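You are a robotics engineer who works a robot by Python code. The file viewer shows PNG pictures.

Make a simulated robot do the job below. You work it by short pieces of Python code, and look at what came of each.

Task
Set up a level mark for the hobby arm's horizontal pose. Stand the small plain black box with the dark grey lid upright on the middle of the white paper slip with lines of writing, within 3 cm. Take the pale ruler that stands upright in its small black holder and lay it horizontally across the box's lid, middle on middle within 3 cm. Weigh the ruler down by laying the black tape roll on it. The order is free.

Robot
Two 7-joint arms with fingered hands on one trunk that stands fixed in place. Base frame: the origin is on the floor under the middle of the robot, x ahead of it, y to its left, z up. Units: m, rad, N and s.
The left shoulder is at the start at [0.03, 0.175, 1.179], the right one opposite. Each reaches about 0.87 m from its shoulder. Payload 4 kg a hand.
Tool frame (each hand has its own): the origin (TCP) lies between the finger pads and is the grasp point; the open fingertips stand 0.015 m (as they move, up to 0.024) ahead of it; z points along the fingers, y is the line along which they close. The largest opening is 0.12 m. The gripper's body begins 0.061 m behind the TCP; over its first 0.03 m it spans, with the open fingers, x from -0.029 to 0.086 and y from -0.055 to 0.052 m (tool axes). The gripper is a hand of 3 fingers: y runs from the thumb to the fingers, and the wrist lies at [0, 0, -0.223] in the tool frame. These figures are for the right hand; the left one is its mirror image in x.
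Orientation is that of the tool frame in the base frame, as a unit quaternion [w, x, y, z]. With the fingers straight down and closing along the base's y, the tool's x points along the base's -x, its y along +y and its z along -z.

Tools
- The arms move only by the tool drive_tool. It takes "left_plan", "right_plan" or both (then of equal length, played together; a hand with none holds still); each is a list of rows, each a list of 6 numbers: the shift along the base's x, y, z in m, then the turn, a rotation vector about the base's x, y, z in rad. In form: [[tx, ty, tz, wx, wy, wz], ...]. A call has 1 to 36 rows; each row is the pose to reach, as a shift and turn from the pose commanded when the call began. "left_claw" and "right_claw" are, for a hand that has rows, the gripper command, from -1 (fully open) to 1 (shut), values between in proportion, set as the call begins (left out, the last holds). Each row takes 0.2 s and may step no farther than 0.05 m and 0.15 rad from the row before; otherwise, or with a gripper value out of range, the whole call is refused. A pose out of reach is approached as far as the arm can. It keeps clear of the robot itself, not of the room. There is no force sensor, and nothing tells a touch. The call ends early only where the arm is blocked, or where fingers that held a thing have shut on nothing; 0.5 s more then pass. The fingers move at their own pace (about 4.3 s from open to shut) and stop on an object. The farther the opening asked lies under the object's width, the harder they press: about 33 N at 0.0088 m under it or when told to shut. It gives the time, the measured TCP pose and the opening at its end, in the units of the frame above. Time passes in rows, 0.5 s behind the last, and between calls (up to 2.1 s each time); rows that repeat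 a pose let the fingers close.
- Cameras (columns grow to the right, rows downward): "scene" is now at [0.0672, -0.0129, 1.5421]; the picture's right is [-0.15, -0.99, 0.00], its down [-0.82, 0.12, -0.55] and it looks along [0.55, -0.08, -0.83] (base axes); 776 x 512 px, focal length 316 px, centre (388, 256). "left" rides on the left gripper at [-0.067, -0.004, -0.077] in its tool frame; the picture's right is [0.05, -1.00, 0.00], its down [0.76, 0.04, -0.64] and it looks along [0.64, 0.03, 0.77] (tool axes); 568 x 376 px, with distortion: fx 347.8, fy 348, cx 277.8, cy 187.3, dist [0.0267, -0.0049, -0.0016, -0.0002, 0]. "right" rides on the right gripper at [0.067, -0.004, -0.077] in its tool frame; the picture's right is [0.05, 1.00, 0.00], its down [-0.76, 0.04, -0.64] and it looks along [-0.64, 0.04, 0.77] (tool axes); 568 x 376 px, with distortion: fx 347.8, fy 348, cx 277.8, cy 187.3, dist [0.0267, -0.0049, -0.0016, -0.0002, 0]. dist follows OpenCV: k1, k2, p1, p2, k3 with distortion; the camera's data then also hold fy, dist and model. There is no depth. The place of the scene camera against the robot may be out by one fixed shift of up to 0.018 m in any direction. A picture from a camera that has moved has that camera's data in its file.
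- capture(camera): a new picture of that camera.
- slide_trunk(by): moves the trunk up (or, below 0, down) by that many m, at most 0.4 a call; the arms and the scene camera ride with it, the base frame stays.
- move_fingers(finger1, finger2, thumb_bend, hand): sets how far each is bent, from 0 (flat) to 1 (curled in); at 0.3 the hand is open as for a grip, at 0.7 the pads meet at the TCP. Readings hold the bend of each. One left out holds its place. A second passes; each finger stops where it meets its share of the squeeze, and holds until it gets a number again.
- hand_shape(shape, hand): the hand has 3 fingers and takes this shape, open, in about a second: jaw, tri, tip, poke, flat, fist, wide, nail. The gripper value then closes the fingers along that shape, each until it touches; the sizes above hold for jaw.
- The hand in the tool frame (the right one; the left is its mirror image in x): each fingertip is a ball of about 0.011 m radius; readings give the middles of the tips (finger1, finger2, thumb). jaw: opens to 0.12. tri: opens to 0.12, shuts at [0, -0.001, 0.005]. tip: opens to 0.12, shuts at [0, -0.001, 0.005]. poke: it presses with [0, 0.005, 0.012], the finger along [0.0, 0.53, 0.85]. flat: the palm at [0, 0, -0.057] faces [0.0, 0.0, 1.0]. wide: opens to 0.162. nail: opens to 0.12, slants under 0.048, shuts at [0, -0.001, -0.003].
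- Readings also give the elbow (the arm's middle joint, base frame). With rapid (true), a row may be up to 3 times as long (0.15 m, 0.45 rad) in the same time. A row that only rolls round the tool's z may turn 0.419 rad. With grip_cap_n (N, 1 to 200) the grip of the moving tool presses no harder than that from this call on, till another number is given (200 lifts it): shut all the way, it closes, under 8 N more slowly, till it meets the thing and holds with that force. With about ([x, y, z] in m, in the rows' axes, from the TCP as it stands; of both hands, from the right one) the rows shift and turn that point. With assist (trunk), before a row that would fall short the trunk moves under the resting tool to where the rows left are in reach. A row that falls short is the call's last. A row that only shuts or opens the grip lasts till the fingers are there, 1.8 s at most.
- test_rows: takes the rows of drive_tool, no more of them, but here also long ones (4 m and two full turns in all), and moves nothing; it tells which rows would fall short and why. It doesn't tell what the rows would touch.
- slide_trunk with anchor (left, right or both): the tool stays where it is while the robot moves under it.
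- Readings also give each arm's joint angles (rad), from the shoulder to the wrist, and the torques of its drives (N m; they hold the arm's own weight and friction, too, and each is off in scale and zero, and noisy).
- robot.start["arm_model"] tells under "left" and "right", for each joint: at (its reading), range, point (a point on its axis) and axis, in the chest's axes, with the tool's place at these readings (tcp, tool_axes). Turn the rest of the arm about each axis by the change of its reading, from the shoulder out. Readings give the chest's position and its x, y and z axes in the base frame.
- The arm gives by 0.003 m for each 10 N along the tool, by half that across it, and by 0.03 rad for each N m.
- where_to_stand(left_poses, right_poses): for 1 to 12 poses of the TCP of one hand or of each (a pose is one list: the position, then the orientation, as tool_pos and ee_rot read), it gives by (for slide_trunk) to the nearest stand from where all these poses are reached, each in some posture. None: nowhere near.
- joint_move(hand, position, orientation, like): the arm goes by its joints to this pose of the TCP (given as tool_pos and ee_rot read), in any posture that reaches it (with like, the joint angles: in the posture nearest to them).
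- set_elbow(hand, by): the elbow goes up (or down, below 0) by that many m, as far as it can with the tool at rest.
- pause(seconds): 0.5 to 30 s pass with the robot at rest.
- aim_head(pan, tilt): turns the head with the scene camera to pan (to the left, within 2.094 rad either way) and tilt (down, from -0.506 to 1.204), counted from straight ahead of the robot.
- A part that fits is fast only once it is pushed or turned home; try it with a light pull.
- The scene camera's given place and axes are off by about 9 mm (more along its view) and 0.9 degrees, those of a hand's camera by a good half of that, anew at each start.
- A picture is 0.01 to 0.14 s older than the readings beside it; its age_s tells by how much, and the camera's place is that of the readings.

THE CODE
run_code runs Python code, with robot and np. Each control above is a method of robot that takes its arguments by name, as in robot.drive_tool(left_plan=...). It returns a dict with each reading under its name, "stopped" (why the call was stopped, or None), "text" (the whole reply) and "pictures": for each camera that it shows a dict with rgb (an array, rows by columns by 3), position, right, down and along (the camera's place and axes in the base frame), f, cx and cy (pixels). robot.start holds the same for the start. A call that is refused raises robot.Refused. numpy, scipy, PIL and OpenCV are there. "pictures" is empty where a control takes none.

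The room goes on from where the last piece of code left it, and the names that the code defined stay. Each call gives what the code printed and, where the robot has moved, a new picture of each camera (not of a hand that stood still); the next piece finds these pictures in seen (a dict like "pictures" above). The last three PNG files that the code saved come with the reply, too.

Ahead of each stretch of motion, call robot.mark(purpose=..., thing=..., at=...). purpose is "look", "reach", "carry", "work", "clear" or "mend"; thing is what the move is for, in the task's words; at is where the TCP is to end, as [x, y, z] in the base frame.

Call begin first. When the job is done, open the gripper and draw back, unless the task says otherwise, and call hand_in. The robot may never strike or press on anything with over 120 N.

Request:
begin()

```text
The code runs in /workdir/runs/start0.
t: 0.0
left_tool_pos: [0.4417, 0.0708, 1.1094]
left_ee_rot: [0.0, 0.0, 1.0, 0.0]
left_grip_width: 0.1199
left_shape: jaw
left_bend: [0.3, 0.3, 0.3]
left_fingertips: [[-0.0147, 0.0707, 0.0047], [0.0149, 0.0712, 0.0053], [0.0004, -0.0722, 0.003]]
left_joint angles: [-0.438, 0.469, -0.115, 1.817, -0.332, 1.002, 2.105]
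left_joint torques: [-2.22, -11.3, 1.5, -4.3, -0.05, -0.02, -0.04]
left_elbow: [0.1968, 0.201, 1.4676]
right_tool_pos: [0.4012, -0.3535, 1.0996]
right_ee_rot: [0.0, 0.0, 1.0, 0.0]
right_grip_width: 0.12
right_shape: jaw
right_bend: [0.3, 0.3, 0.3]
right_fingertips: [[0.0147, 0.0704, 0.0049], [-0.0149, 0.0702, 0.0051], [0.0, -0.0721, 0.0027]]
right_joint angles: [0.305, 0.209, -0.002, 1.88, -0.403, 0.981, -1.665]
right_joint torques: [-3.49, -11.0, 2.64, -5.09, -0.03, 0.05, -0.08]
right_elbow: [0.1287, -0.3137, 1.4653]
trunk travel left (down, up): [-0.241, 0.299]
chest position: [0.0005, -0.0004, 1.179]
chest axes: [[1.0, 0.0, -0.0003], [0.0, 1.0, 0.0], [0.0003, 0.0, 1.0]]
head pan, tilt: [-0.148, 0.984]
at 0 s; pictures: scene, right, left
```

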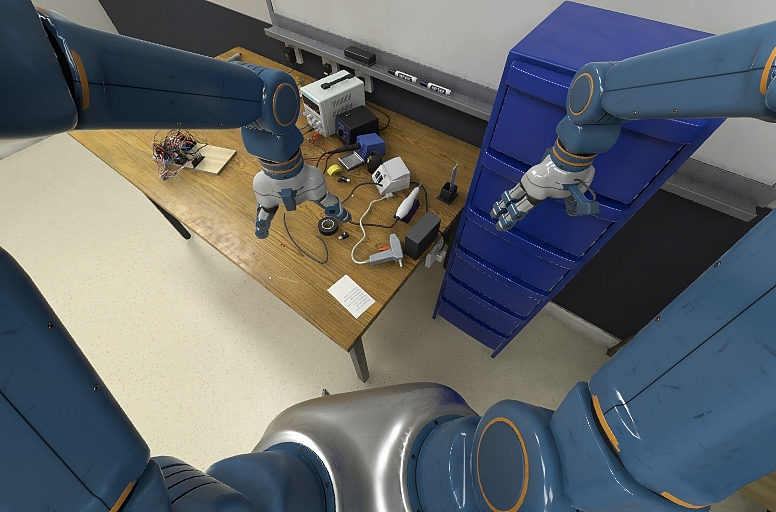

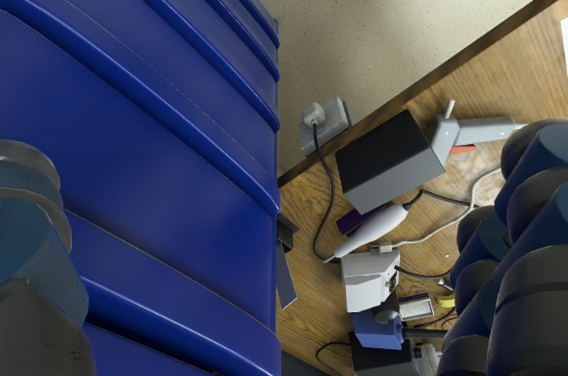

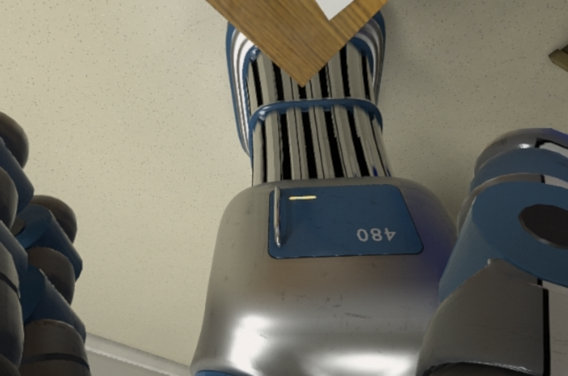

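```python
from PIL import Image
import cv2, json
S=robot.start
print(S.keys())
for k,p in S['pictures'].items():
    print(k,{a:(b if a!='rgb' else b.shape) for a,b in p.items()})
def crop(p,box,s,name):
    im=Image.fromarray(p['rgb']).crop(box); im=im.resize((im.width*s,im.height*s),Image.BICUBIC); im.save(name)
sc=S['pictures']['scene']
crop(sc,(290,130,490,330),5,'a.png')
crop(S['pictures']['right'],(260,80,540,376),4,'b.png')
print(S['arm_model'])
```

```text
dict_keys(['stopped', 'text', 't', 'left_tool_pos', 'left_ee_rot', 'left_grip_width', 'left_shape', 'left_bend', 'left_fingertips', 'left_joint angles', 'left_joint torques', 'left_elbow', 'right_tool_pos', 'right_ee_rot', 'right_grip_width', 'right_shape', 'right_bend', 'right_fingertips', 'right_joint angles', 'right_joint torques', 'right_elbow', 'trunk travel left (down, up)', 'chest position', 'chest axes', 'head pan, tilt', 'pictures', 'arm_model'])
scene {'position': array([ 0.0672, -0.0129,  1.5421]), 'right': array([-0.147 , -0.9891,  0.    ]), 'down': array([-0.8238,  0.1224, -0.5534]), 'along': array([ 0.5474, -0.0814, -0.8329]), 'f': 316.4, 'cx': 388.0, 'cy': 256.0, 'age_s': 0.049, 'rgb': (512, 776, 3)}
right {'position': array([ 0.3361, -0.3576,  1.178 ]), 'right': array([-5.390e-02,  9.985e-01,  9.000e-04]), 'down': array([0.7652, 0.0407, 0.6425]), 'along': array([ 0.6416,  0.0353, -0.7663]), 'f': 347.8, 'cx': 277.8, 'cy': 187.3, 'fy': 348.0, 'dist': array([ 0.0267, -0.0049, -0.0016, -0.0002,  0.    ]), 'model': 'radial', 'age_s': 0.043, 'rgb': (376, 568, 3)}
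left {'position': array([0.5093, 0.0676, 1.1838]), 'right': array([-5.390e-02, -9.985e-01, -4.000e-04]), 'down': array([-0.7638,  0.041 ,  0.6442]), 'along': array([-0.6432,  0.035 , -0.7649]), 'f': 347.8, 'cx': 277.8, 'cy': 187.3, 'fy': 348.0, 'dist': array([ 0.0267, -0.0049, -0.0016, -0.0002,  0.    ]), 'model': 'radial', 'age_s': 0.042, 'rgb': (376, 568, 3)}
{'left': {'at': [-0.43843, 0.46932, -0.11467, 1.81706, -0.33214, 1.00164, 2.10417], 'range': [[-2.25147, 2.25147], [-1.46608, 2.05949], [-2.56563, 2.56563], [0.03491, 2.56563], [-2.86234, 2.86234], [-2.00713, 2.00713], [-3.00197, 3.00197]], 'point': [[0.0297, 0.1202, -0.1501], [0.0296, 0.175, 0.0002], [0.0705, 0.1876, 0.0904], [0.1964, 0.202, 0.2892], [0.2895, 0.1607, 0.2649], [0.441, 0.0713, 0.1523], [0.4411, 0.0713, 0.0823]], 'axis': [[-0.0003, 0.3429, 0.9394], [0.4246, 0.8506, -0.3104], [-0.4092, -0.1256, -0.9038], [0.3294, 0.9034, -0.2746], [-0.7255, 0.4283, 0.5387], [0.5084, 0.8611, 0.0001], [-0.0003, 0.0001, 1.0]], 'slides': [False, False, False, False, False, False, False], 'tcp': [0.4411, 0.0712, -0.0702], 'tool_axes': [[-1.0, 0.0, -0.0003], [0.0, 1.0, -0.0001], [0.0003, -0.0001, -1.0]]}, 'right': {'at': [0.30631, 0.21031, -0.00192, 1.87989, -0.40335, 0.98053, -1.66435], 'range': [[-2.25147, 2.25147], [-1.46608, 2.05949], [-2.56563, 2.56563], [0.03491, 2.56563], [-2.86234, 2.86234], [-2.00713, 2.00713], [-3.00197, 3.00197]], 'point': [[0.0297, -0.1201, -0.1501], [0.0296, -0.175, 0.0002], [0.0494, -0.2144, 0.0898], [0.1293, -0.3137, 0.2881], [0.2276, -0.3371, 0.2609], [0.4005, -0.3533, 0.1447], [0.4005, -0.3533, 0.0747]], 'axis': [[0.0003, 0.3429, -0.9394], [0.3014, 0.8957, 0.327], [0.1987, -0.3944, 0.8972], [0.3032, 0.8953, 0.3264], [0.8274, -0.0774, -0.5563], [0.0933, 0.9956, 0.0003], [0.0003, 0.0003, -1.0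]], 'slides': [False, False, False, False, False, False, False], 'tcp': [0.4006, -0.3532, -0.0779], 'tool_axes': [[-1.0, 0.0, -0.0003], [0.0, 1.0, 0.0003], [0.0003, 0.0003, -1.0]]}}
at 0 s; pictures: a.png, b.png
```

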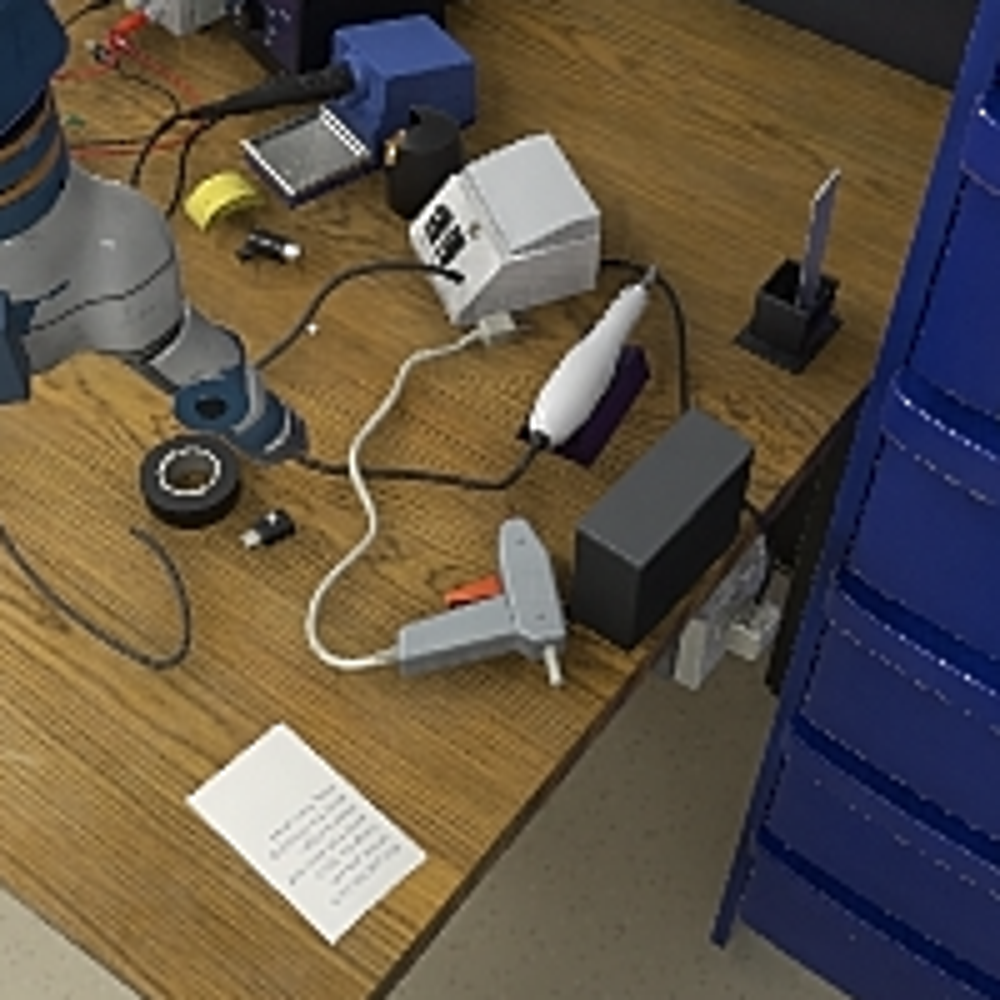

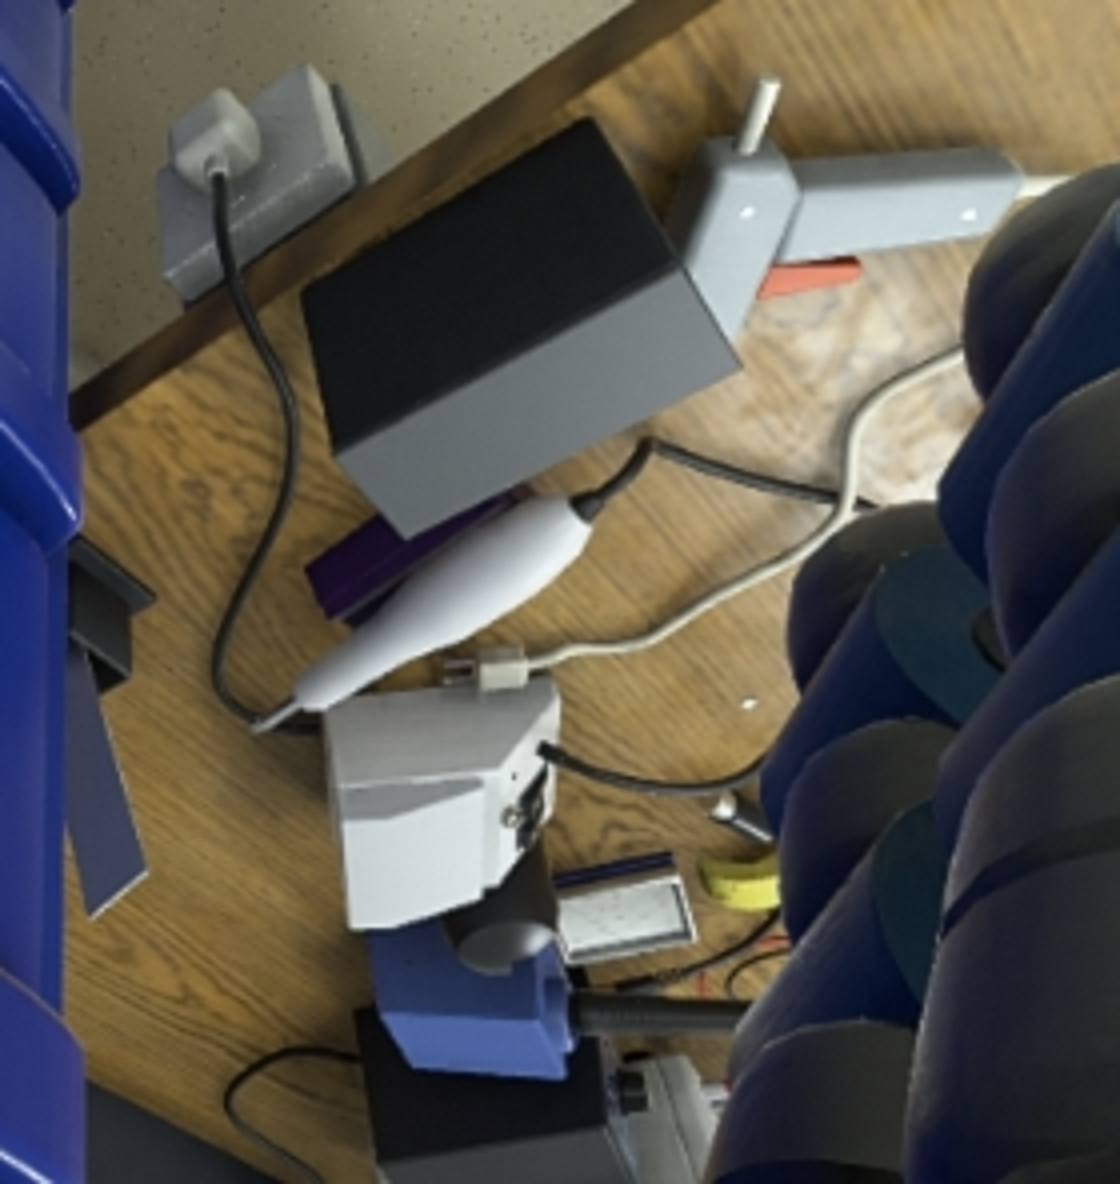

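```python
def ray(p,u,v):
    x=(u-p['cx'])/p['f']; y=(v-p['cy'])/p.get('fy',p['f'])
    if 'dist' in p:
        K=np.array([[p['f'],0,p['cx']],[0,p['fy'],p['cy']],[0,0,1]])
        x,y=cv2.undistortPoints(np.array([[[u,v]]],float),K,np.array(p['dist']))[0,0]
    d=np.array(p['along'])+x*np.array(p['right'])+y*np.array(p['down'])
    return np.array(p['position']),d/np.linalg.norm(d)
def tri(rs):
    A=np.zeros((3,3));b=np.zeros(3)
    for o,d in rs:
        M=np.eye(3)-np.outer(d,d);A+=M;b+=M@o
    X=np.linalg.solve(A,b)
    return X,[round(float(np.linalg.norm(np.cross(X-o,d))),4) for o,d in rs]
def onz(p,u,v,z):
    o,d=ray(p,u,v);return o+d*(z-o[2])/d[2]
def proj(p,X):
    X=np.array(X,float)-p['position']
    c=np.array([X@p['right'],X@p['down'],X@p['along']])
    if 'dist' in p:
        K=np.array([[p['f'],0,p['cx']],[0,p['fy'],p['cy']],[0,0,1]])
        return cv2.projectPoints(c.reshape(1,1,3),np.zeros(3),np.zeros(3),K,np.array(p['dist']))[0][0,0]
    return np.array([p['cx']+p['f']*c[0]/c[2],p['cy']+p['f']*c[1]/c[2]])
np.set_printoptions(precision=4,suppress=True)
rc=S['pictures']['right']; lc=S['pictures']['left']
sa=lambda x,y:(290+x/5-.5,130+y/5-.5)
rb=lambda x,y:(260+x/4-.5,80+y/4-.5)
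pairs={'A':((694,408),(408,538)),'B':((752,447),(335,456)),'C':((640,567),(680,262)),'D':((578,525),(741,367)),'Cb':((630,648),(590,117)),
'gluestick':((558,684),(770,82)),'toolTip':((655,268),(255,730)),'rul1':((838,169),(92,917)),'rul2':((815,197),(147,873)),'speck':((312,329),(750,703)),'plug':((497,328),(503,668)),'holderfoot':((795,374),(155,600))}
for k,(a,b) in pairs.items():
    print(k,*tri([ray(sc,*sa(*a)),ray(rc,*rb(*b))]))
crop(lc,(190,0,410,120),4,'a.png')
crop(sc,(310,260,400,390),8,'b.png')
crop(sc,(425,150,480,215),14,'c.png')
```

```text
A [ 0.6704 -0.2233  0.8332] [0.0027, 0.0027]
B [ 0.6414 -0.2527  0.8257] [0.0031, 0.0031]
C [ 0.5549 -0.1682  0.8372] [0.0053, 0.0053]
D [ 0.5882 -0.139   0.8397] [0.0039, 0.0039]
Cb [ 0.5546 -0.17    0.7526] [0.0073, 0.0073]
gluestick [ 0.532  -0.1218  0.7635] [0.0052, 0.0052]
toolTip [ 0.8578 -0.244   0.7687] [0.0009, 0.0009]
rul1 [ 0.7786 -0.3265  0.9125] [0.0009, 0.0009]
rul2 [ 0.7625 -0.3088  0.906 ] [0.0002, 0.0002]
speck [ 0.8526 -0.0038  0.7482] [0.0026, 0.0026]
plug [ 0.8316 -0.1294  0.7508] [0.003, 0.003]
holderfoot [ 0.7222 -0.3035  0.8069] [0.0058, 0.0058]
at 0 s; pictures: a.png, b.png, c.png
```

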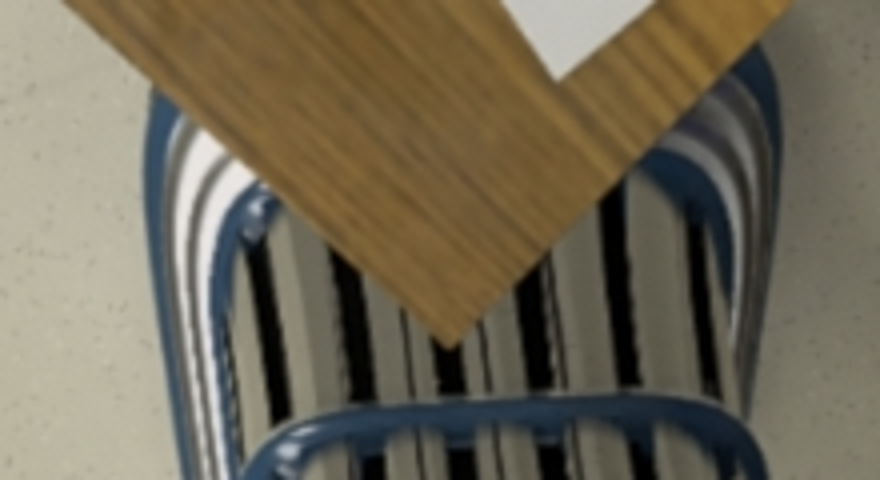

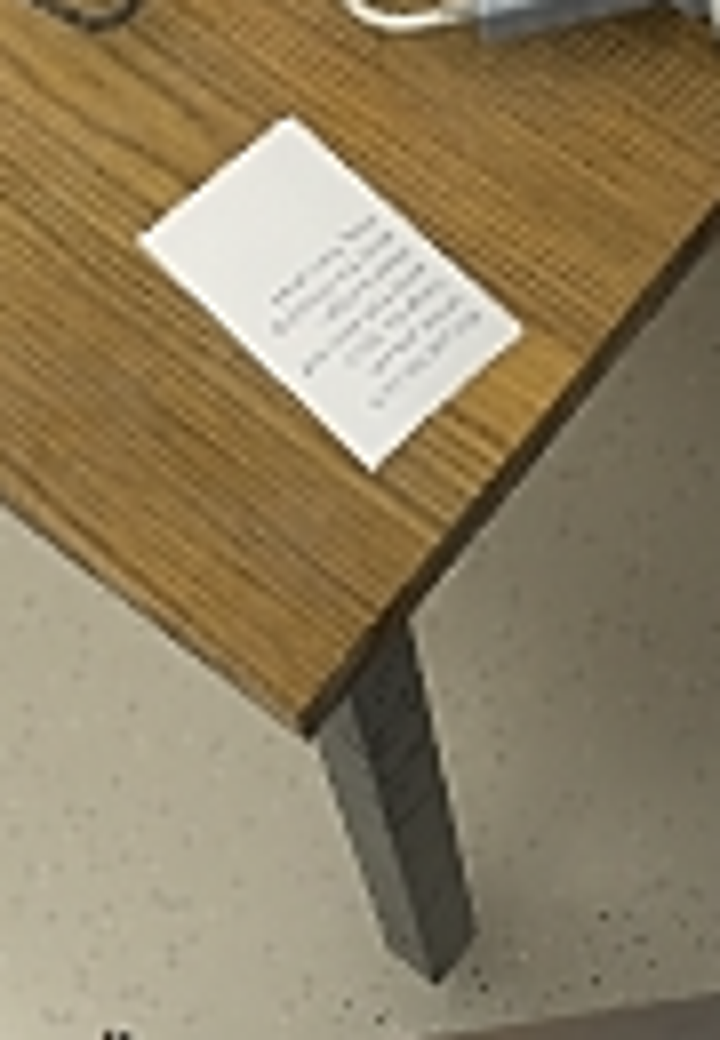

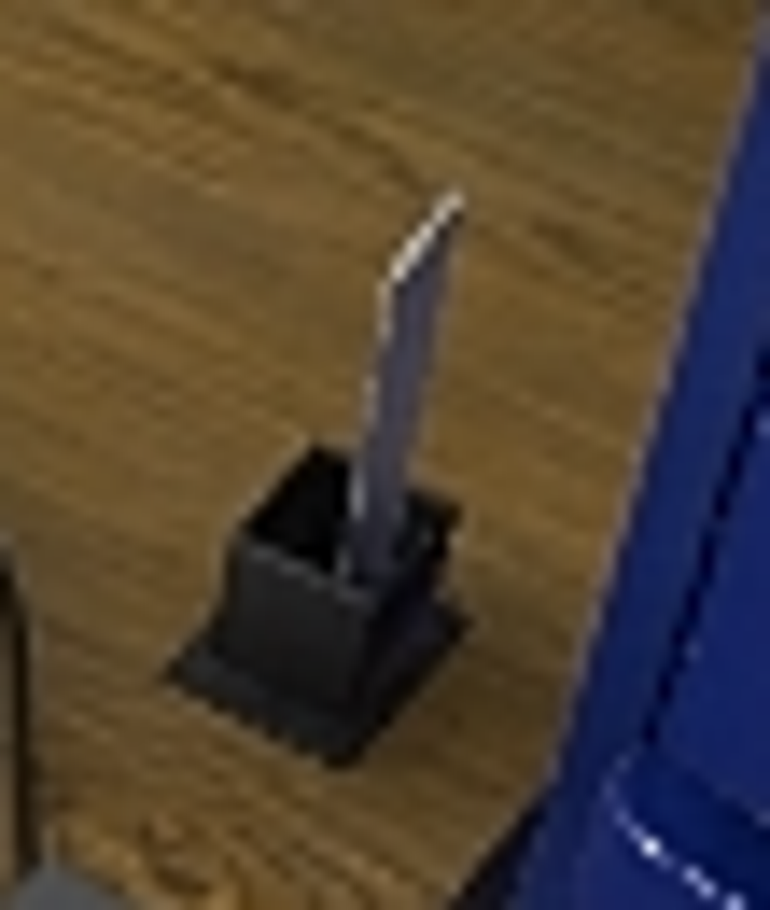

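```python
la=lambda x,y:(190+x/4-.5,y/4-.5)
sb=lambda x,y:(310+x/8-.5,260+y/8-.5)
s_c=lambda x,y:(425+x/14-.5,150+y/14-.5)
print('corner',tri([ray(sc,*sb(298,718)),ray(lc,*la(452,350))]))
print('slipc',tri([ray(sc,*sb(373,472)),ray(lc,*la(558,82))]))
for z in (0.75,):
    P=[onz(sc,*sb(*q),z) for q in [(289,116),(523,328),(373,472),(138,240)]]
    print(np.array(P),np.mean(P,0))
    print('left',onz(lc,*la(452,350),z),onz(lc,*la(558,82),z),onz(lc,*la(790,8),z),onz(lc,*la(62,0),z),onz(lc,*la(660,0),z),onz(lc,*la(500,0),z))
    print('scene corner',onz(sc,*sb(298,718),z), onz(sc,*sa(860,395),z))
    print('tape',onz(sc,*sa(189,472),z+.019),onz(sc,*sa(139,475),z+.019),onz(sc,*sa(240,475),z+.019))
    print('holder',[onz(sc,*s_c(*q),z) for q in [(162,678),(342,770),(474,625)]])
    print('edge r',onz(rc,*rb(80,432),z),onz(rc,*rb(720,0),z))
print('cab',[onz(sc,*q,0) for q in [(434,319),(493,357)]])
for z in (1.2,1.25,1.3,1.33): print(z,[onz(sc,*q,z) for q in [(510,50),(566,1),(725,119)]])
crop(sc,(420,0,776,370),3,'a.png')
crop(rc,(0,0,568,376),2,'b.png')
```

```text
corner (array([0.3203, 0.0495, 0.7651]), [0.0029, 0.0029])
slipc (array([0.3969, 0.0194, 0.7661]), [0.0027, 0.0027])
[[ 0.5439  0.0403  0.75  ]
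 [ 0.4478 -0.033   0.75  ]
 [ 0.403   0.0228  0.75  ]
 [ 0.5014  0.0964  0.75  ]] [0.474  0.0316 0.75  ]
left [0.314  0.0459 0.75  ] [0.3932 0.0148 0.75  ] [ 0.4084 -0.0489  0.75  ] [0.4215 0.1537 0.75  ] [ 0.4126 -0.0126  0.75  ] [0.4151 0.0319 0.75  ]
scene corner [0.3247 0.0536 0.75  ] [ 0.74  -0.361  0.75 ]
tape [0.7233 0.0826 0.769 ] [0.7255 0.1138 0.769 ] [0.7161 0.051  0.769 ]
holder [array([ 0.7997, -0.2882,  0.75  ]), array([ 0.7637, -0.324 ,  0.75  ]), array([ 0.8058, -0.3684,  0.75  ])]
edge r [ 0.6947 -0.3351  0.75  ] [ 0.5059 -0.1428  0.75  ]
cab [array([ 0.6591, -0.3413,  0.    ]), array([ 0.4272, -0.5789,  0.    ])]
1.2 [array([ 0.8107, -0.4056,  1.2   ]), array([ 1.0652, -0.6641,  1.2   ]), array([ 0.4982, -0.6979,  1.2   ])]
1.25 [array([ 0.702 , -0.3482,  1.25  ]), array([ 0.9193, -0.5689,  1.25  ]), array([ 0.4352, -0.5978,  1.25  ])]
1.3 [array([ 0.5933, -0.2908,  1.3   ]), array([ 0.7735, -0.4738,  1.3   ]), array([ 0.3722, -0.4976,  1.3   ])]
1.33 [array([ 0.5281, -0.2564,  1.33  ]), array([ 0.6859, -0.4167,  1.33  ]), array([ 0.3344, -0.4376,  1.33  ])]
at 0 s; pictures: a.png, b.png
```

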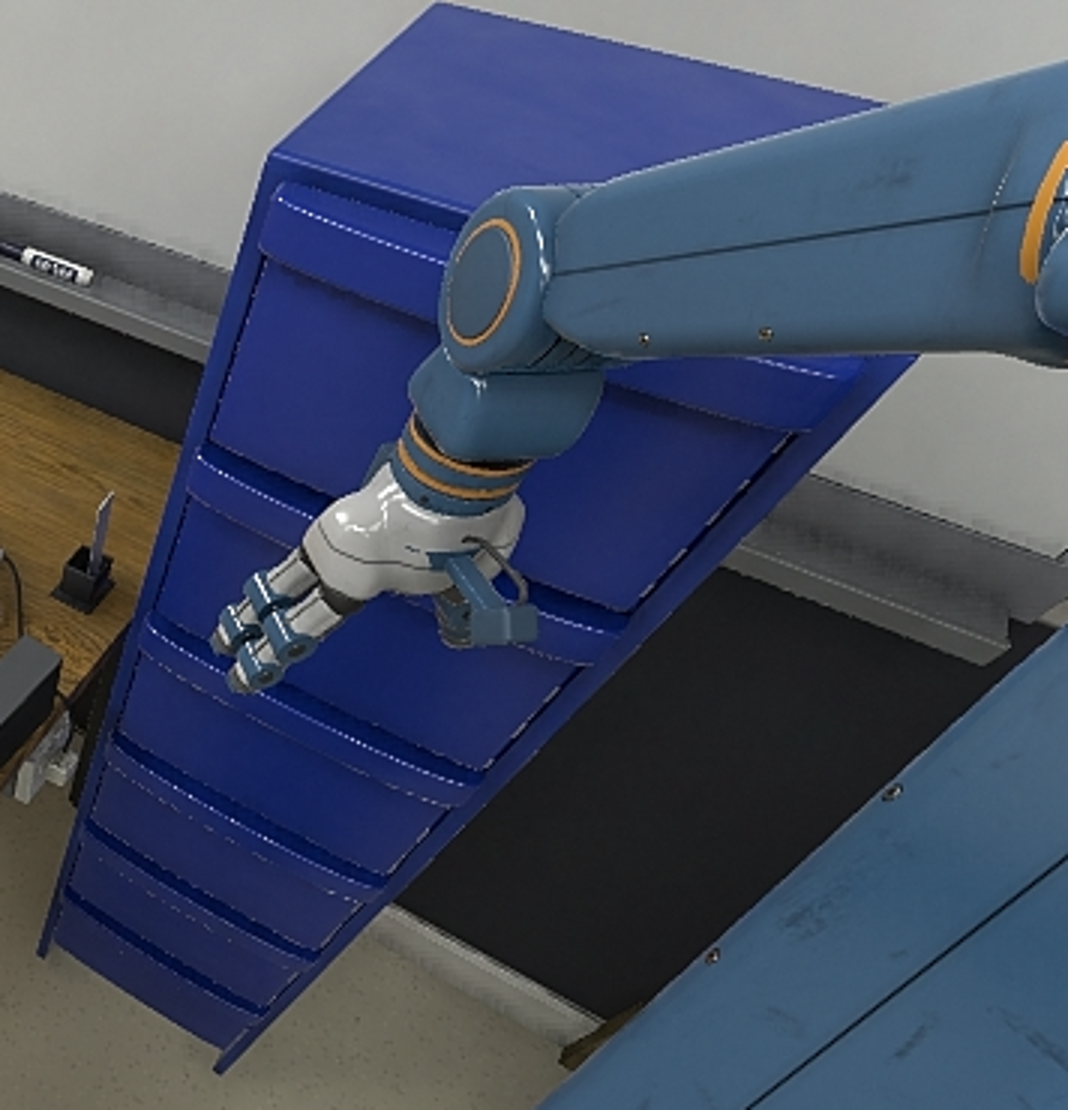

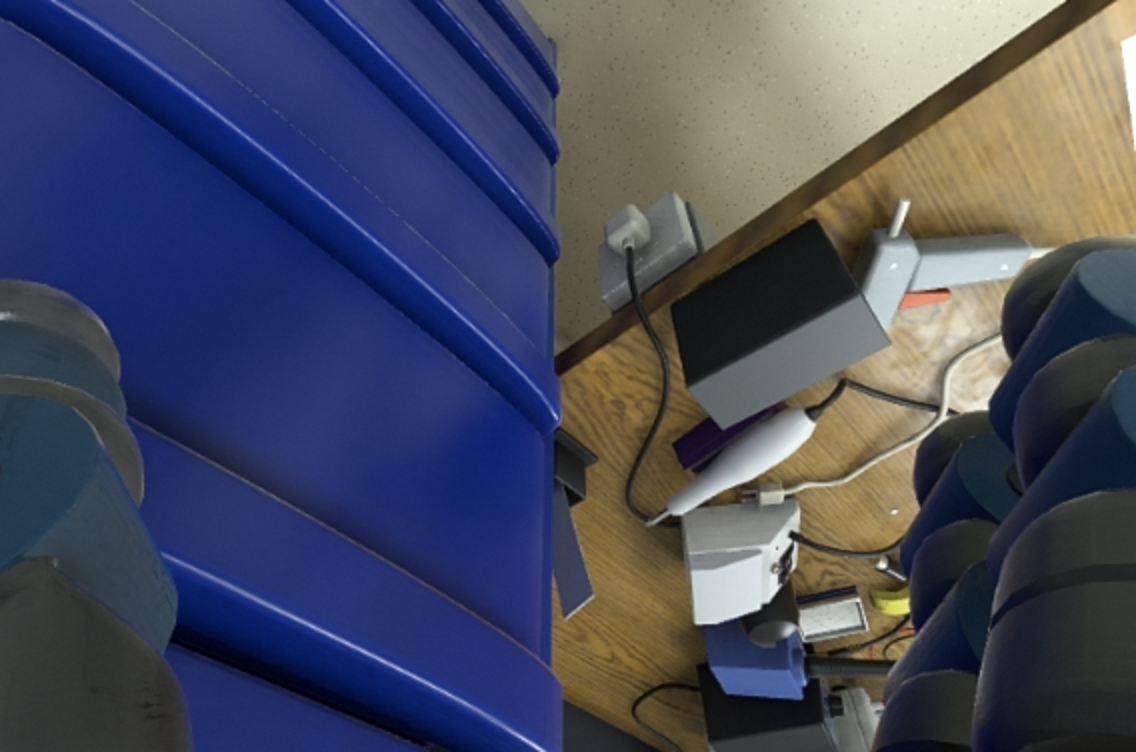

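```python
from scipy.spatial.transform import Rotation as Rot, Slerp
from scipy.optimize import least_squares
D=np.deg2rad
def q2R(q): return Rot.from_quat([q[1],q[2],q[3],q[0]])
def R2q(R):
    x,y,z,w=R.as_quat(); return [float(w),float(x),float(y),float(z)]
Rz=lambda a:Rot.from_rotvec([0,0,D(a)])
Rx=lambda a:Rot.from_rotvec([D(a),0,0])
Ry=lambda a:Rot.from_rotvec([0,D(a),0])
DOWN=q2R([0,0,1,0])
UP=np.array([0,0,1.])
dirv=lambda a:np.array([np.cos(D(a)),np.sin(D(a)),0])
def frame(y,z):
    z=np.array(z,float);z/=np.linalg.norm(z);y=np.array(y,float);y=y-z*(y@z);y/=np.linalg.norm(y)
    return Rot.from_matrix(np.c_[np.cross(y,z),y,z])
AM=S['arm_model']
def fk(h,q,cz):
    m=AM[h];R=np.eye(3);t=np.zeros(3);pts=[]
    for i in range(7):
        p=np.array(m['point'][i]);a=np.array(m['axis'][i]);a=a/np.linalg.norm(a)
        pts.append(R@p+t+[0,0,cz])
        Ri=Rot.from_rotvec(a*(q[i]-m['at'][i])).as_matrix()
        t=t+R@(p-Ri@p);R=R@Ri
    return R@np.array(m['tcp'])+t+[0,0,cz],Rot.from_matrix(R@np.array(m['tool_axes']).T),np.array(pts)
def ik(h,p,R,q0,cz):
    rg=np.array(AM[h]['range']);q0=np.clip(q0,rg[:,0]+1e-3,rg[:,1]-1e-3)
    def f(q):
        a,b,_=fk(h,q,cz);return np.r_[(a-p)*10,(b*R.inv()).as_rotvec()*2,(q-q0)*.02]
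    r=least_squares(f,q0,bounds=(rg[:,0],rg[:,1]));return r.x,np.linalg.norm(r.fun[:6])
def simpath(h,q,poses,cz,n=12):
    p0,R0,_=fk(h,q,cz)
    for name,p,R in poses:
        sl=Slerp([0,1],Rot.concatenate([R0,R]));worst=0
        for s in np.linspace(0,1,n+1)[1:]:
            q,e=ik(h,p0+(np.array(p)-p0)*s,sl(s),q,cz);worst=max(worst,e)
        P=fk(h,q,cz)[2]
        print(name,q.round(2),'err %.3f'%worst,'elbow',P[3].round(2),'wrist',P[5].round(2));p0,R0=np.array(p),R
    return q
u=dirv(-45);v=dirv(45)
Rr=frame(-v,u*np.cos(D(25))-UP*np.sin(D(25)))*Rx(-8)
Rp=frame(UP,dirv(95))*Rx(-8)
print(Rr.as_matrix(),Rp.as_matrix())
Rt=Rz(-8)*Ry(-17)*DOWN
for cz in (1.02,):
    simpath('right',np.array(S['right_joint angles']),[('hover',[.585,-.175,.94],Rz(-45)*DOWN),('box',[.614,-.196,.81],Rz(-45)*DOWN),('slip',[.465,.025,.81],Rz(-60)*DOWN),('up',[.48,0,.93],Rz(-100)*DOWN),('pre',[.70,-.25,.96],Rr),('rul',[.77,-.318,.885],Rr),('lift',[.77,-.318,.96],Rr),('back',[.62,-.17,.98],Rr),('over',[.42,0,.9],Rp),('place',[.42,0,.84],Rp)],cz)
    simpath('left',np.array(S['left_joint angles']),[('hover',[.70,.08,.88],Rt),('tape',[.713,.075,.77],Rt),('put',[.465,.025,.86],Rt)],cz)
print(robot.where_to_stand(left_poses=[[.713,.075,.77]+R2q(Rt),[.465,.025,.86]+R2q(Rt)],right_poses=[[.614,-.196,.81]+R2q(Rz(-45)*DOWN),[.77,-.318,.885]+R2q(Rr),[.42,0,.84]+R2q(Rp)])['text'])
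```

```text
[[ 0.2988 -0.7894  0.5362]
 [-0.2988 -0.611  -0.733 ]
 [ 0.9063  0.0588 -0.4185]] [[-0.9962  0.0121 -0.0863]
 [-0.0872 -0.1386  0.9865]
 [ 0.      0.9903  0.1392]]
hover [-0.12  0.77 -0.05  1.17 -0.33  1.24 -0.59] err 0.000 elbow [ 0.29 -0.22  1.23] wrist [ 0.58 -0.17  1.16]
box [-0.01  1.02 -0.06  1.09 -0.34  1.05 -0.64] err 0.000 elbow [ 0.33 -0.23  1.16] wrist [ 0.61 -0.2   1.03]
slip [-0.53  0.89 -0.16  1.69 -0.29  0.73  0.13] err 0.000 elbow [ 0.28 -0.11  1.24] wrist [0.46 0.03 1.03]
up [-0.66  0.71 -0.33  1.58 -0.13  1.01  0.64] err 0.000 elbow [ 0.23 -0.12  1.28] wrist [0.48 0.   1.15]
pre [-0.77  1.6  -1.62  1.26  0.38  0.54  2.56] err 0.000 elbow [0.29 0.02 1.08] wrist [ 0.58 -0.09  1.05]
rul [-0.36  1.69 -1.68  0.74  0.38  0.63  2.7 ] err 0.000 elbow [ 0.35 -0.08  1.02] wrist [ 0.65 -0.15  0.98]
lift [-0.41  1.56 -1.66  0.75  0.37  0.69  2.59] err 0.000 elbow [ 0.35 -0.08  1.06] wrist [ 0.65 -0.15  1.05]
back [-1.11  1.63 -1.61  1.58  0.39  0.56  2.57] err 0.000 elbow [0.21 0.1  1.1 ] wrist [ 0.5  -0.01  1.07]
over [-1.3   2.06 -1.28  2.3   0.36 -2.01  1.48] err 1.605 elbow [0.14 0.13 0.96] wrist [ 0.32 -0.1   0.89]
place [-1.21  2.06 -1.22  2.19  0.18 -2.01  1.24] err 1.612 elbow [0.16 0.12 0.95] wrist [ 0.34 -0.11  0.85]
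hover [-0.19  1.12 -0.05  0.81 -0.35  0.99  1.72] err 0.000 elbow [0.34 0.16 1.15] wrist [0.64 0.09 1.09]
tape [-0.14  1.35 -0.06  0.69 -0.36  0.87  1.71] err 0.000 elbow [0.36 0.15 1.07] wrist [0.65 0.08 0.98]
put [-0.68  0.64 -0.36  2.03 -0.49  0.38  2.22] err 0.000 elbow [0.21 0.14 1.3 ] wrist [0.4  0.03 1.07]
by: None
at 0 s; pictures: scene
```

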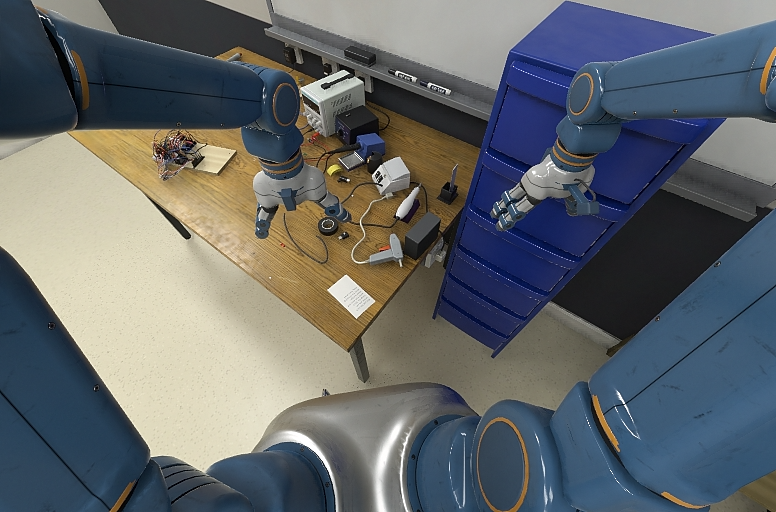

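```python
def wts(h,*poses):
    return robot.where_to_stand(**{h+'_poses':[[float(x) for x in p]+R2q(R) for p,R in poses]})['text'].replace('\n',' | ')
print('box',wts('right',([.614,-.196,.81],Rz(-45)*DOWN)))
print('rul',wts('right',([.77,-.318,.885],Rr)))
print('rul flip',wts('right',([.77,-.318,.885],Rr*Rz(180))))
print('place',wts('right',([.42,0,.84],Rp)))
for t in (14,17,20,23,26,30):
    print('tape',t,wts('left',([.713,.075,.77],Rz(-8)*Ry(-t)*DOWN)))
rng=np.random.default_rng(0)
def sols(h,p,R,cz,n=40):
    rg=np.array(AM[h]['range']);out=[]
    for i in range(n):
        q,e=ik(h,np.array(p),R,rng.uniform(rg[:,0],rg[:,1]),cz)
        if e<.01: out.append((q,fk(h,q,cz)[2][3]))
    out.sort(key=lambda a:a[0][2])
    for q,e in out: print(q.round(2),e.round(2))
print('ruler');sols('right',[.77,-.318,.885],Rr,1.02,30)
print('place');sols('right',[.42,0,.84],Rp,1.02,30)
```

```text
box by: -0.1
rul by: None
rul flip by: None
place by: -0.1
tape 14 by: None
tape 17 by: None
tape 20 by: None
tape 23 by: -0.2
tape 26 by: -0.2
tape 30 by: -0.2
ruler
[-0.2   1.95 -2.56  0.74 -1.71 -0.89 -0.73] [ 0.35 -0.1   0.95]
[-0.36  1.67 -1.61  0.74 -2.86 -0.63 -0.4 ] [ 0.35 -0.09  1.02]
[-0.36  1.67 -1.61  0.74 -2.86 -0.62 -0.4 ] [ 0.35 -0.09  1.02]
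[-0.34  1.53 -1.23  0.74 -0.31  0.63  3.  ] [ 0.35 -0.1   1.05]
[-0.11  1.3  -0.29  0.74 -1.44  0.9  -2.95] [ 0.36 -0.17  1.08]
[-0.11  1.3  -0.29  0.74  1.7  -0.9   0.19] [ 0.36 -0.17  1.08]
[-0.1   1.3  -0.27  0.74 -1.46  0.9  -2.95] [ 0.36 -0.17  1.08]
[-0.05  1.29 -0.11  0.74 -1.6   0.96 -2.95] [ 0.36 -0.18  1.08]
[-0.01  1.29 -0.01  0.74  1.45 -1.    0.19] [ 0.36 -0.19  1.08]
[ 0.    1.29  0.03  0.74  1.42 -1.01  0.18] [ 0.36 -0.19  1.07]
[ 0.03  1.29  0.11  0.74 -1.79  1.04 -2.96] [ 0.36 -0.2   1.07]
[ 0.07  1.3   0.21  0.74 -1.88  1.08 -2.97] [ 0.36 -0.21  1.07]
[ 0.12  1.32  0.38  0.74 -2.02  1.14 -3.  ] [ 0.36 -0.22  1.06]
[ 0.14  1.32  0.42  0.74  1.09 -1.15  0.13] [ 0.36 -0.22  1.06]
[ 0.14  1.32  0.43  0.75 -2.06  1.15 -3.  ] [ 0.36 -0.22  1.06]
[ 0.18  1.34  0.56  0.74  0.97 -1.19  0.1 ] [ 0.36 -0.23  1.05]
[ 0.19  1.35  0.61  0.74  0.93 -1.21  0.1 ] [ 0.36 -0.23  1.05]
[ 0.28  1.44  0.95  0.74  0.64 -1.3  -0.01] [ 0.36 -0.24  1.02]
[ 0.34  1.56  1.32  0.74 -2.84  1.37  3.  ] [ 0.36 -0.25  0.99]
[ 0.34  1.56  1.33  0.74 -2.84  1.37  3.  ] [ 0.36 -0.25  0.99]
[0.18 1.95 2.57 0.74 2.36 1.26 2.55] [ 0.35 -0.18  0.92]
place
[-2.19 -1.47 -2.25  1.76 -2.86 -0.91  0.89] [ 0.25 -0.42  0.94]
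[-2.19 -1.47 -2.25  1.76  0.28  0.91 -2.26] [ 0.25 -0.42  0.94]
[-0.26  1.32 -0.67  1.76  1.6   2.01 -2.99] [ 0.35 -0.14  1.09]
[-0.26  1.32 -0.67  1.76 -1.54 -2.01  0.15] [ 0.35 -0.14  1.09]
[-0.05  1.2  -0.4   1.76 -1.72 -1.77  0.17] [ 0.35 -0.2   1.11]
[ 0.29  1.14  0.02  1.76 -1.98 -1.44  0.26] [ 0.33 -0.3   1.09]
[ 0.29  1.14  0.02  1.76 -1.98 -1.43  0.26] [ 0.33 -0.3   1.09]
[ 0.3   1.14  0.03  1.76 -1.99 -1.43  0.27] [ 0.33 -0.3   1.09]
[ 0.75  1.28  0.6   1.76 -2.46 -1.05  0.57] [ 0.28 -0.39  1.01]
[ 0.84  1.35  0.72  1.76  0.53  0.98 -2.46] [ 0.27 -0.41  0.99]
[ 0.94  1.45  0.86  1.76  0.32  0.92 -2.29] [ 0.25 -0.42  0.95]
[ 0.95  1.47  0.89  1.76 -2.86 -0.91  0.89] [ 0.25 -0.42  0.94]
[ 1.12  1.76  1.19  1.76  2.86 -0.91  1.34] [ 0.2  -0.41  0.85]
[ 1.13  1.78  1.21  1.76  2.82 -0.92  1.38] [ 0.2  -0.41  0.85]
[ 1.17  1.88  1.29  1.76  2.66 -0.96  1.5 ] [ 0.19 -0.4   0.82]
[ 1.21  2.06  1.45  1.76  2.41 -1.07  1.69] [ 0.17 -0.36  0.78]
[ 1.21  2.06  1.45  1.76 -0.73  1.07 -1.45] [ 0.17 -0.36  0.78]
at 0 s; pictures: scene
```

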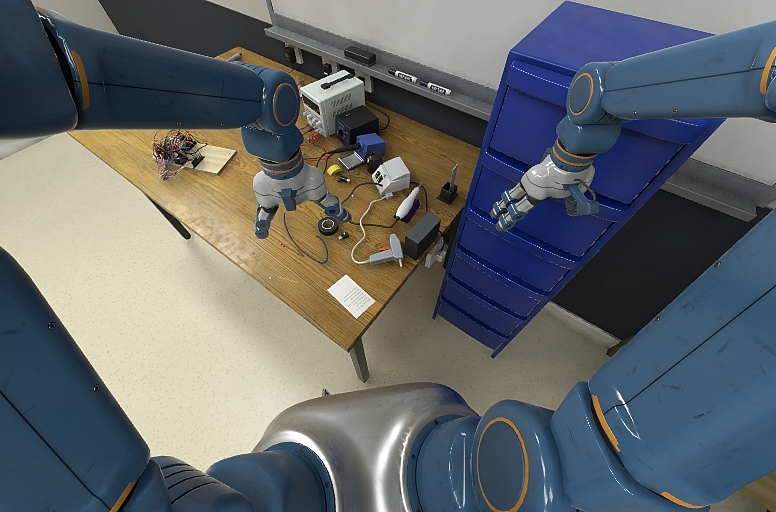

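```python
cmd={h:[np.array(S[h+'_tool_pos'],float),q2R(S[h+'_ee_rot'])] for h in('left','right')}
def row(h,p,R): return [float(x) for x in np.r_[np.array(p)-cmd[h][0],(R*cmd[h][1].inv()).as_rotvec()]]
def test(h,poses,dz=0):
    return robot.test_rows(**{h+'_plan':[row(h,np.array(p)+[0,0,dz],R) for p,R in poses]})['text']
def Rrul(phi,tw=8): return frame(-v,u*np.cos(D(phi))-UP*np.sin(D(phi)))*Rx(-tw)
for phi in(10,15,20):
    for cz in (1.02,1.05):
        q,e=ik('right',np.array([.77,-.318,.885]),Rrul(phi),np.array([0.03,1.29,.11,.74,-1.79,1.04,-2.9]),cz);print(phi,cz,q.round(2),round(e,3))
Rr=Rrul(15);Rp=frame(UP,dirv(100))*Rx(-8)
Rb=Rz(-45)*Ry(-22)*DOWN
for dz in (.15,):
    print(test('right',[([.55,-.2,.97],Slerp([0,1],Rot.concatenate([DOWN,Rr]))(.6)),([.70,-.24,.95],Rr),([.77,-.318,.885],Rr),([.77,-.318,.96],Rr),([.65,-.19,.97],Rr),([.42,0,.9],Rp),([.42,0,.84],Rp)],dz))
    print(test('left',[([.614,-.196,.9],Rb),([.614,-.196,.81],Rb),([.465,.025,.81],Rz(-20)*Rb)]+[([.713,.075,.77],Rz(-8)*Ry(-t)*DOWN) for t in (24,22,20,18,16,14,12)],dz))
```

```text
10 1.02 [-0.01  1.35 -0.04  0.8  -2.02  1.11 -2.63] 0.0
10 1.05 [ 0.    1.43 -0.05  0.74 -2.03  1.1  -2.61] 0.0
15 1.02 [ 0.    1.32  0.    0.8  -1.95  1.07 -2.73] 0.0
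15 1.05 [ 0.01  1.39 -0.01  0.75 -1.96  1.06 -2.7 ] 0.0
20 1.02 [ 0.01  1.3   0.05  0.78 -1.87  1.05 -2.84] 0.0
20 1.05 [ 0.03  1.37  0.04  0.74 -1.89  1.04 -2.81] 0.0
every row is in reach
right fingertips at the last pose, as now bent (base frame): [[0.406, -0.007, 1.061], [0.435, -0.002, 1.061], [0.417, 0.013, 0.92]]
every row is in reach
left fingertips at the last pose, as now bent (base frame): [[0.738, 0.144, 0.917], [0.709, 0.148, 0.911], [0.703, 0.004, 0.916]]
at 0 s; pictures: scene
```

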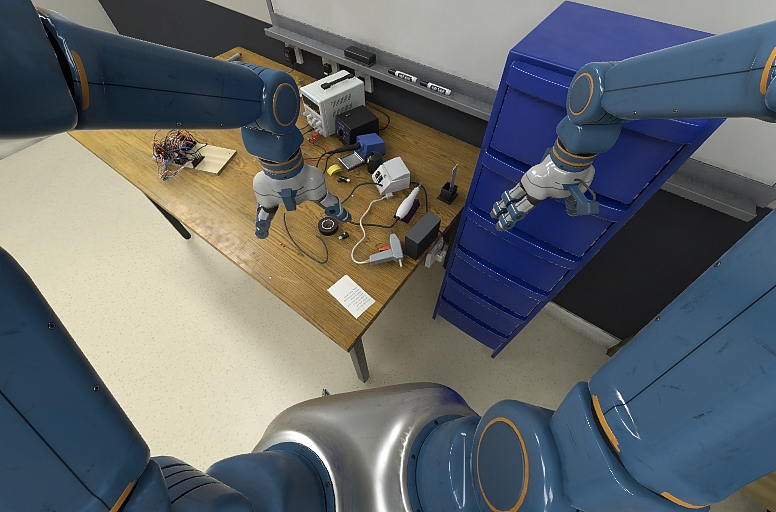

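```python
robot.mark(purpose="reach",thing="small plain black box with the dark grey lid",at=[.614,-.196,.81])
r=robot.slide_trunk(by=-0.15)
print(r['text'])
for h in cmd: cmd[h][0]=cmd[h][0]+[0,0,-0.15]
PICS={'0':S['pictures']}
```

```text
t: 2.4
left_tool_pos: [0.4416, 0.0705, 0.959]
left_ee_rot: [0.0, 0.0, 1.0, 0.0]
left_grip_width: 0.1199
left_shape: jaw
left_bend: [0.3, 0.3, 0.3]
left_fingertips: [[-0.0147, 0.0707, 0.0047], [0.0149, 0.0712, 0.0053], [0.0004, -0.0722, 0.003]]
left_joint angles: [-0.436, 0.468, -0.112, 1.819, -0.333, 1.002, 2.105]
left_joint torques: [-2.81, -11.35, 1.26, -3.89, -0.04, -0.17, -0.02]
left_elbow: [0.1979, 0.2036, 1.3157]
right_tool_pos: [0.4012, -0.3529, 0.9504]
right_ee_rot: [0.0, 0.0, 1.0, 0.0]
right_grip_width: 0.12
right_shape: jaw
right_bend: [0.3, 0.3, 0.3]
right_fingertips: [[0.0147, 0.0704, 0.0049], [-0.0149, 0.0702, 0.0051], [0.0, -0.0721, 0.0027]]
right_joint angles: [0.316, 0.209, 0.009, 1.881, -0.407, 0.983, -1.662]
right_joint torques: [-3.32, -10.64, 2.43, -4.85, -0.11, -0.04, -0.04]
right_elbow: [0.1326, -0.316, 1.3175]
trunk travel left (down, up): [-0.091, 0.449]
chest position: [0.0009, 0.0001, 1.0298]
chest axes: [[1.0, 0.0, -0.0004], [0.0, 1.0, 0.0001], [0.0004, -0.0001, 1.0]]
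head pan, tilt: [-0.148, 0.984]
at 2 s; pictures: scene, right, left
```

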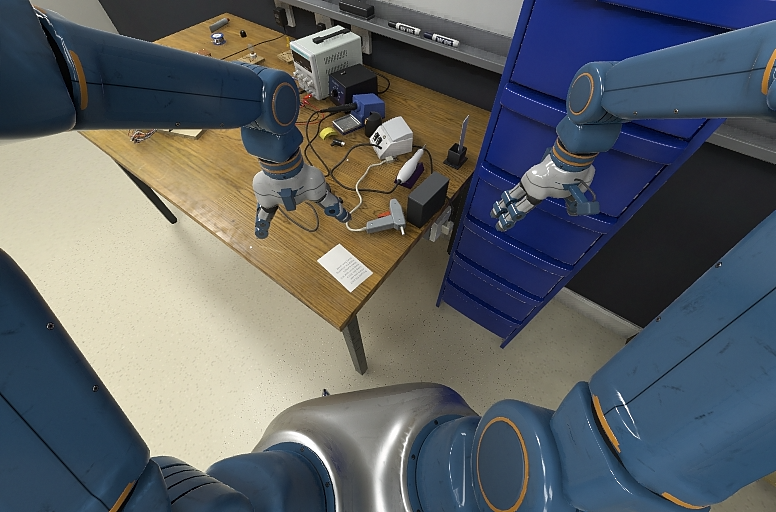

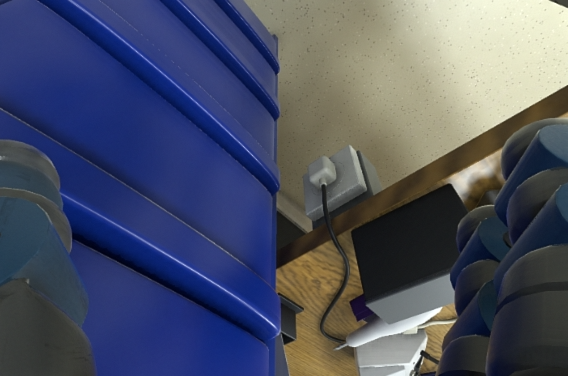

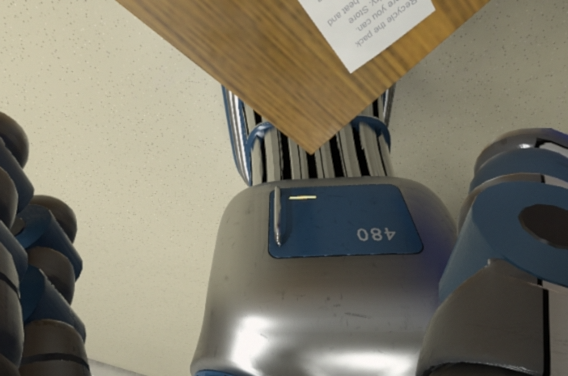

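```python
PICS['1']=dict(seen)
crop(seen['scene'],(300,100,500,340),5,'a.png')
crop(seen['right'],(270,130,490,376),4,'b.png')
crop(seen['left'],(250,0,470,170),4,'c.png')
```

```text
at 2 s; pictures: a.png, b.png, c.png
```

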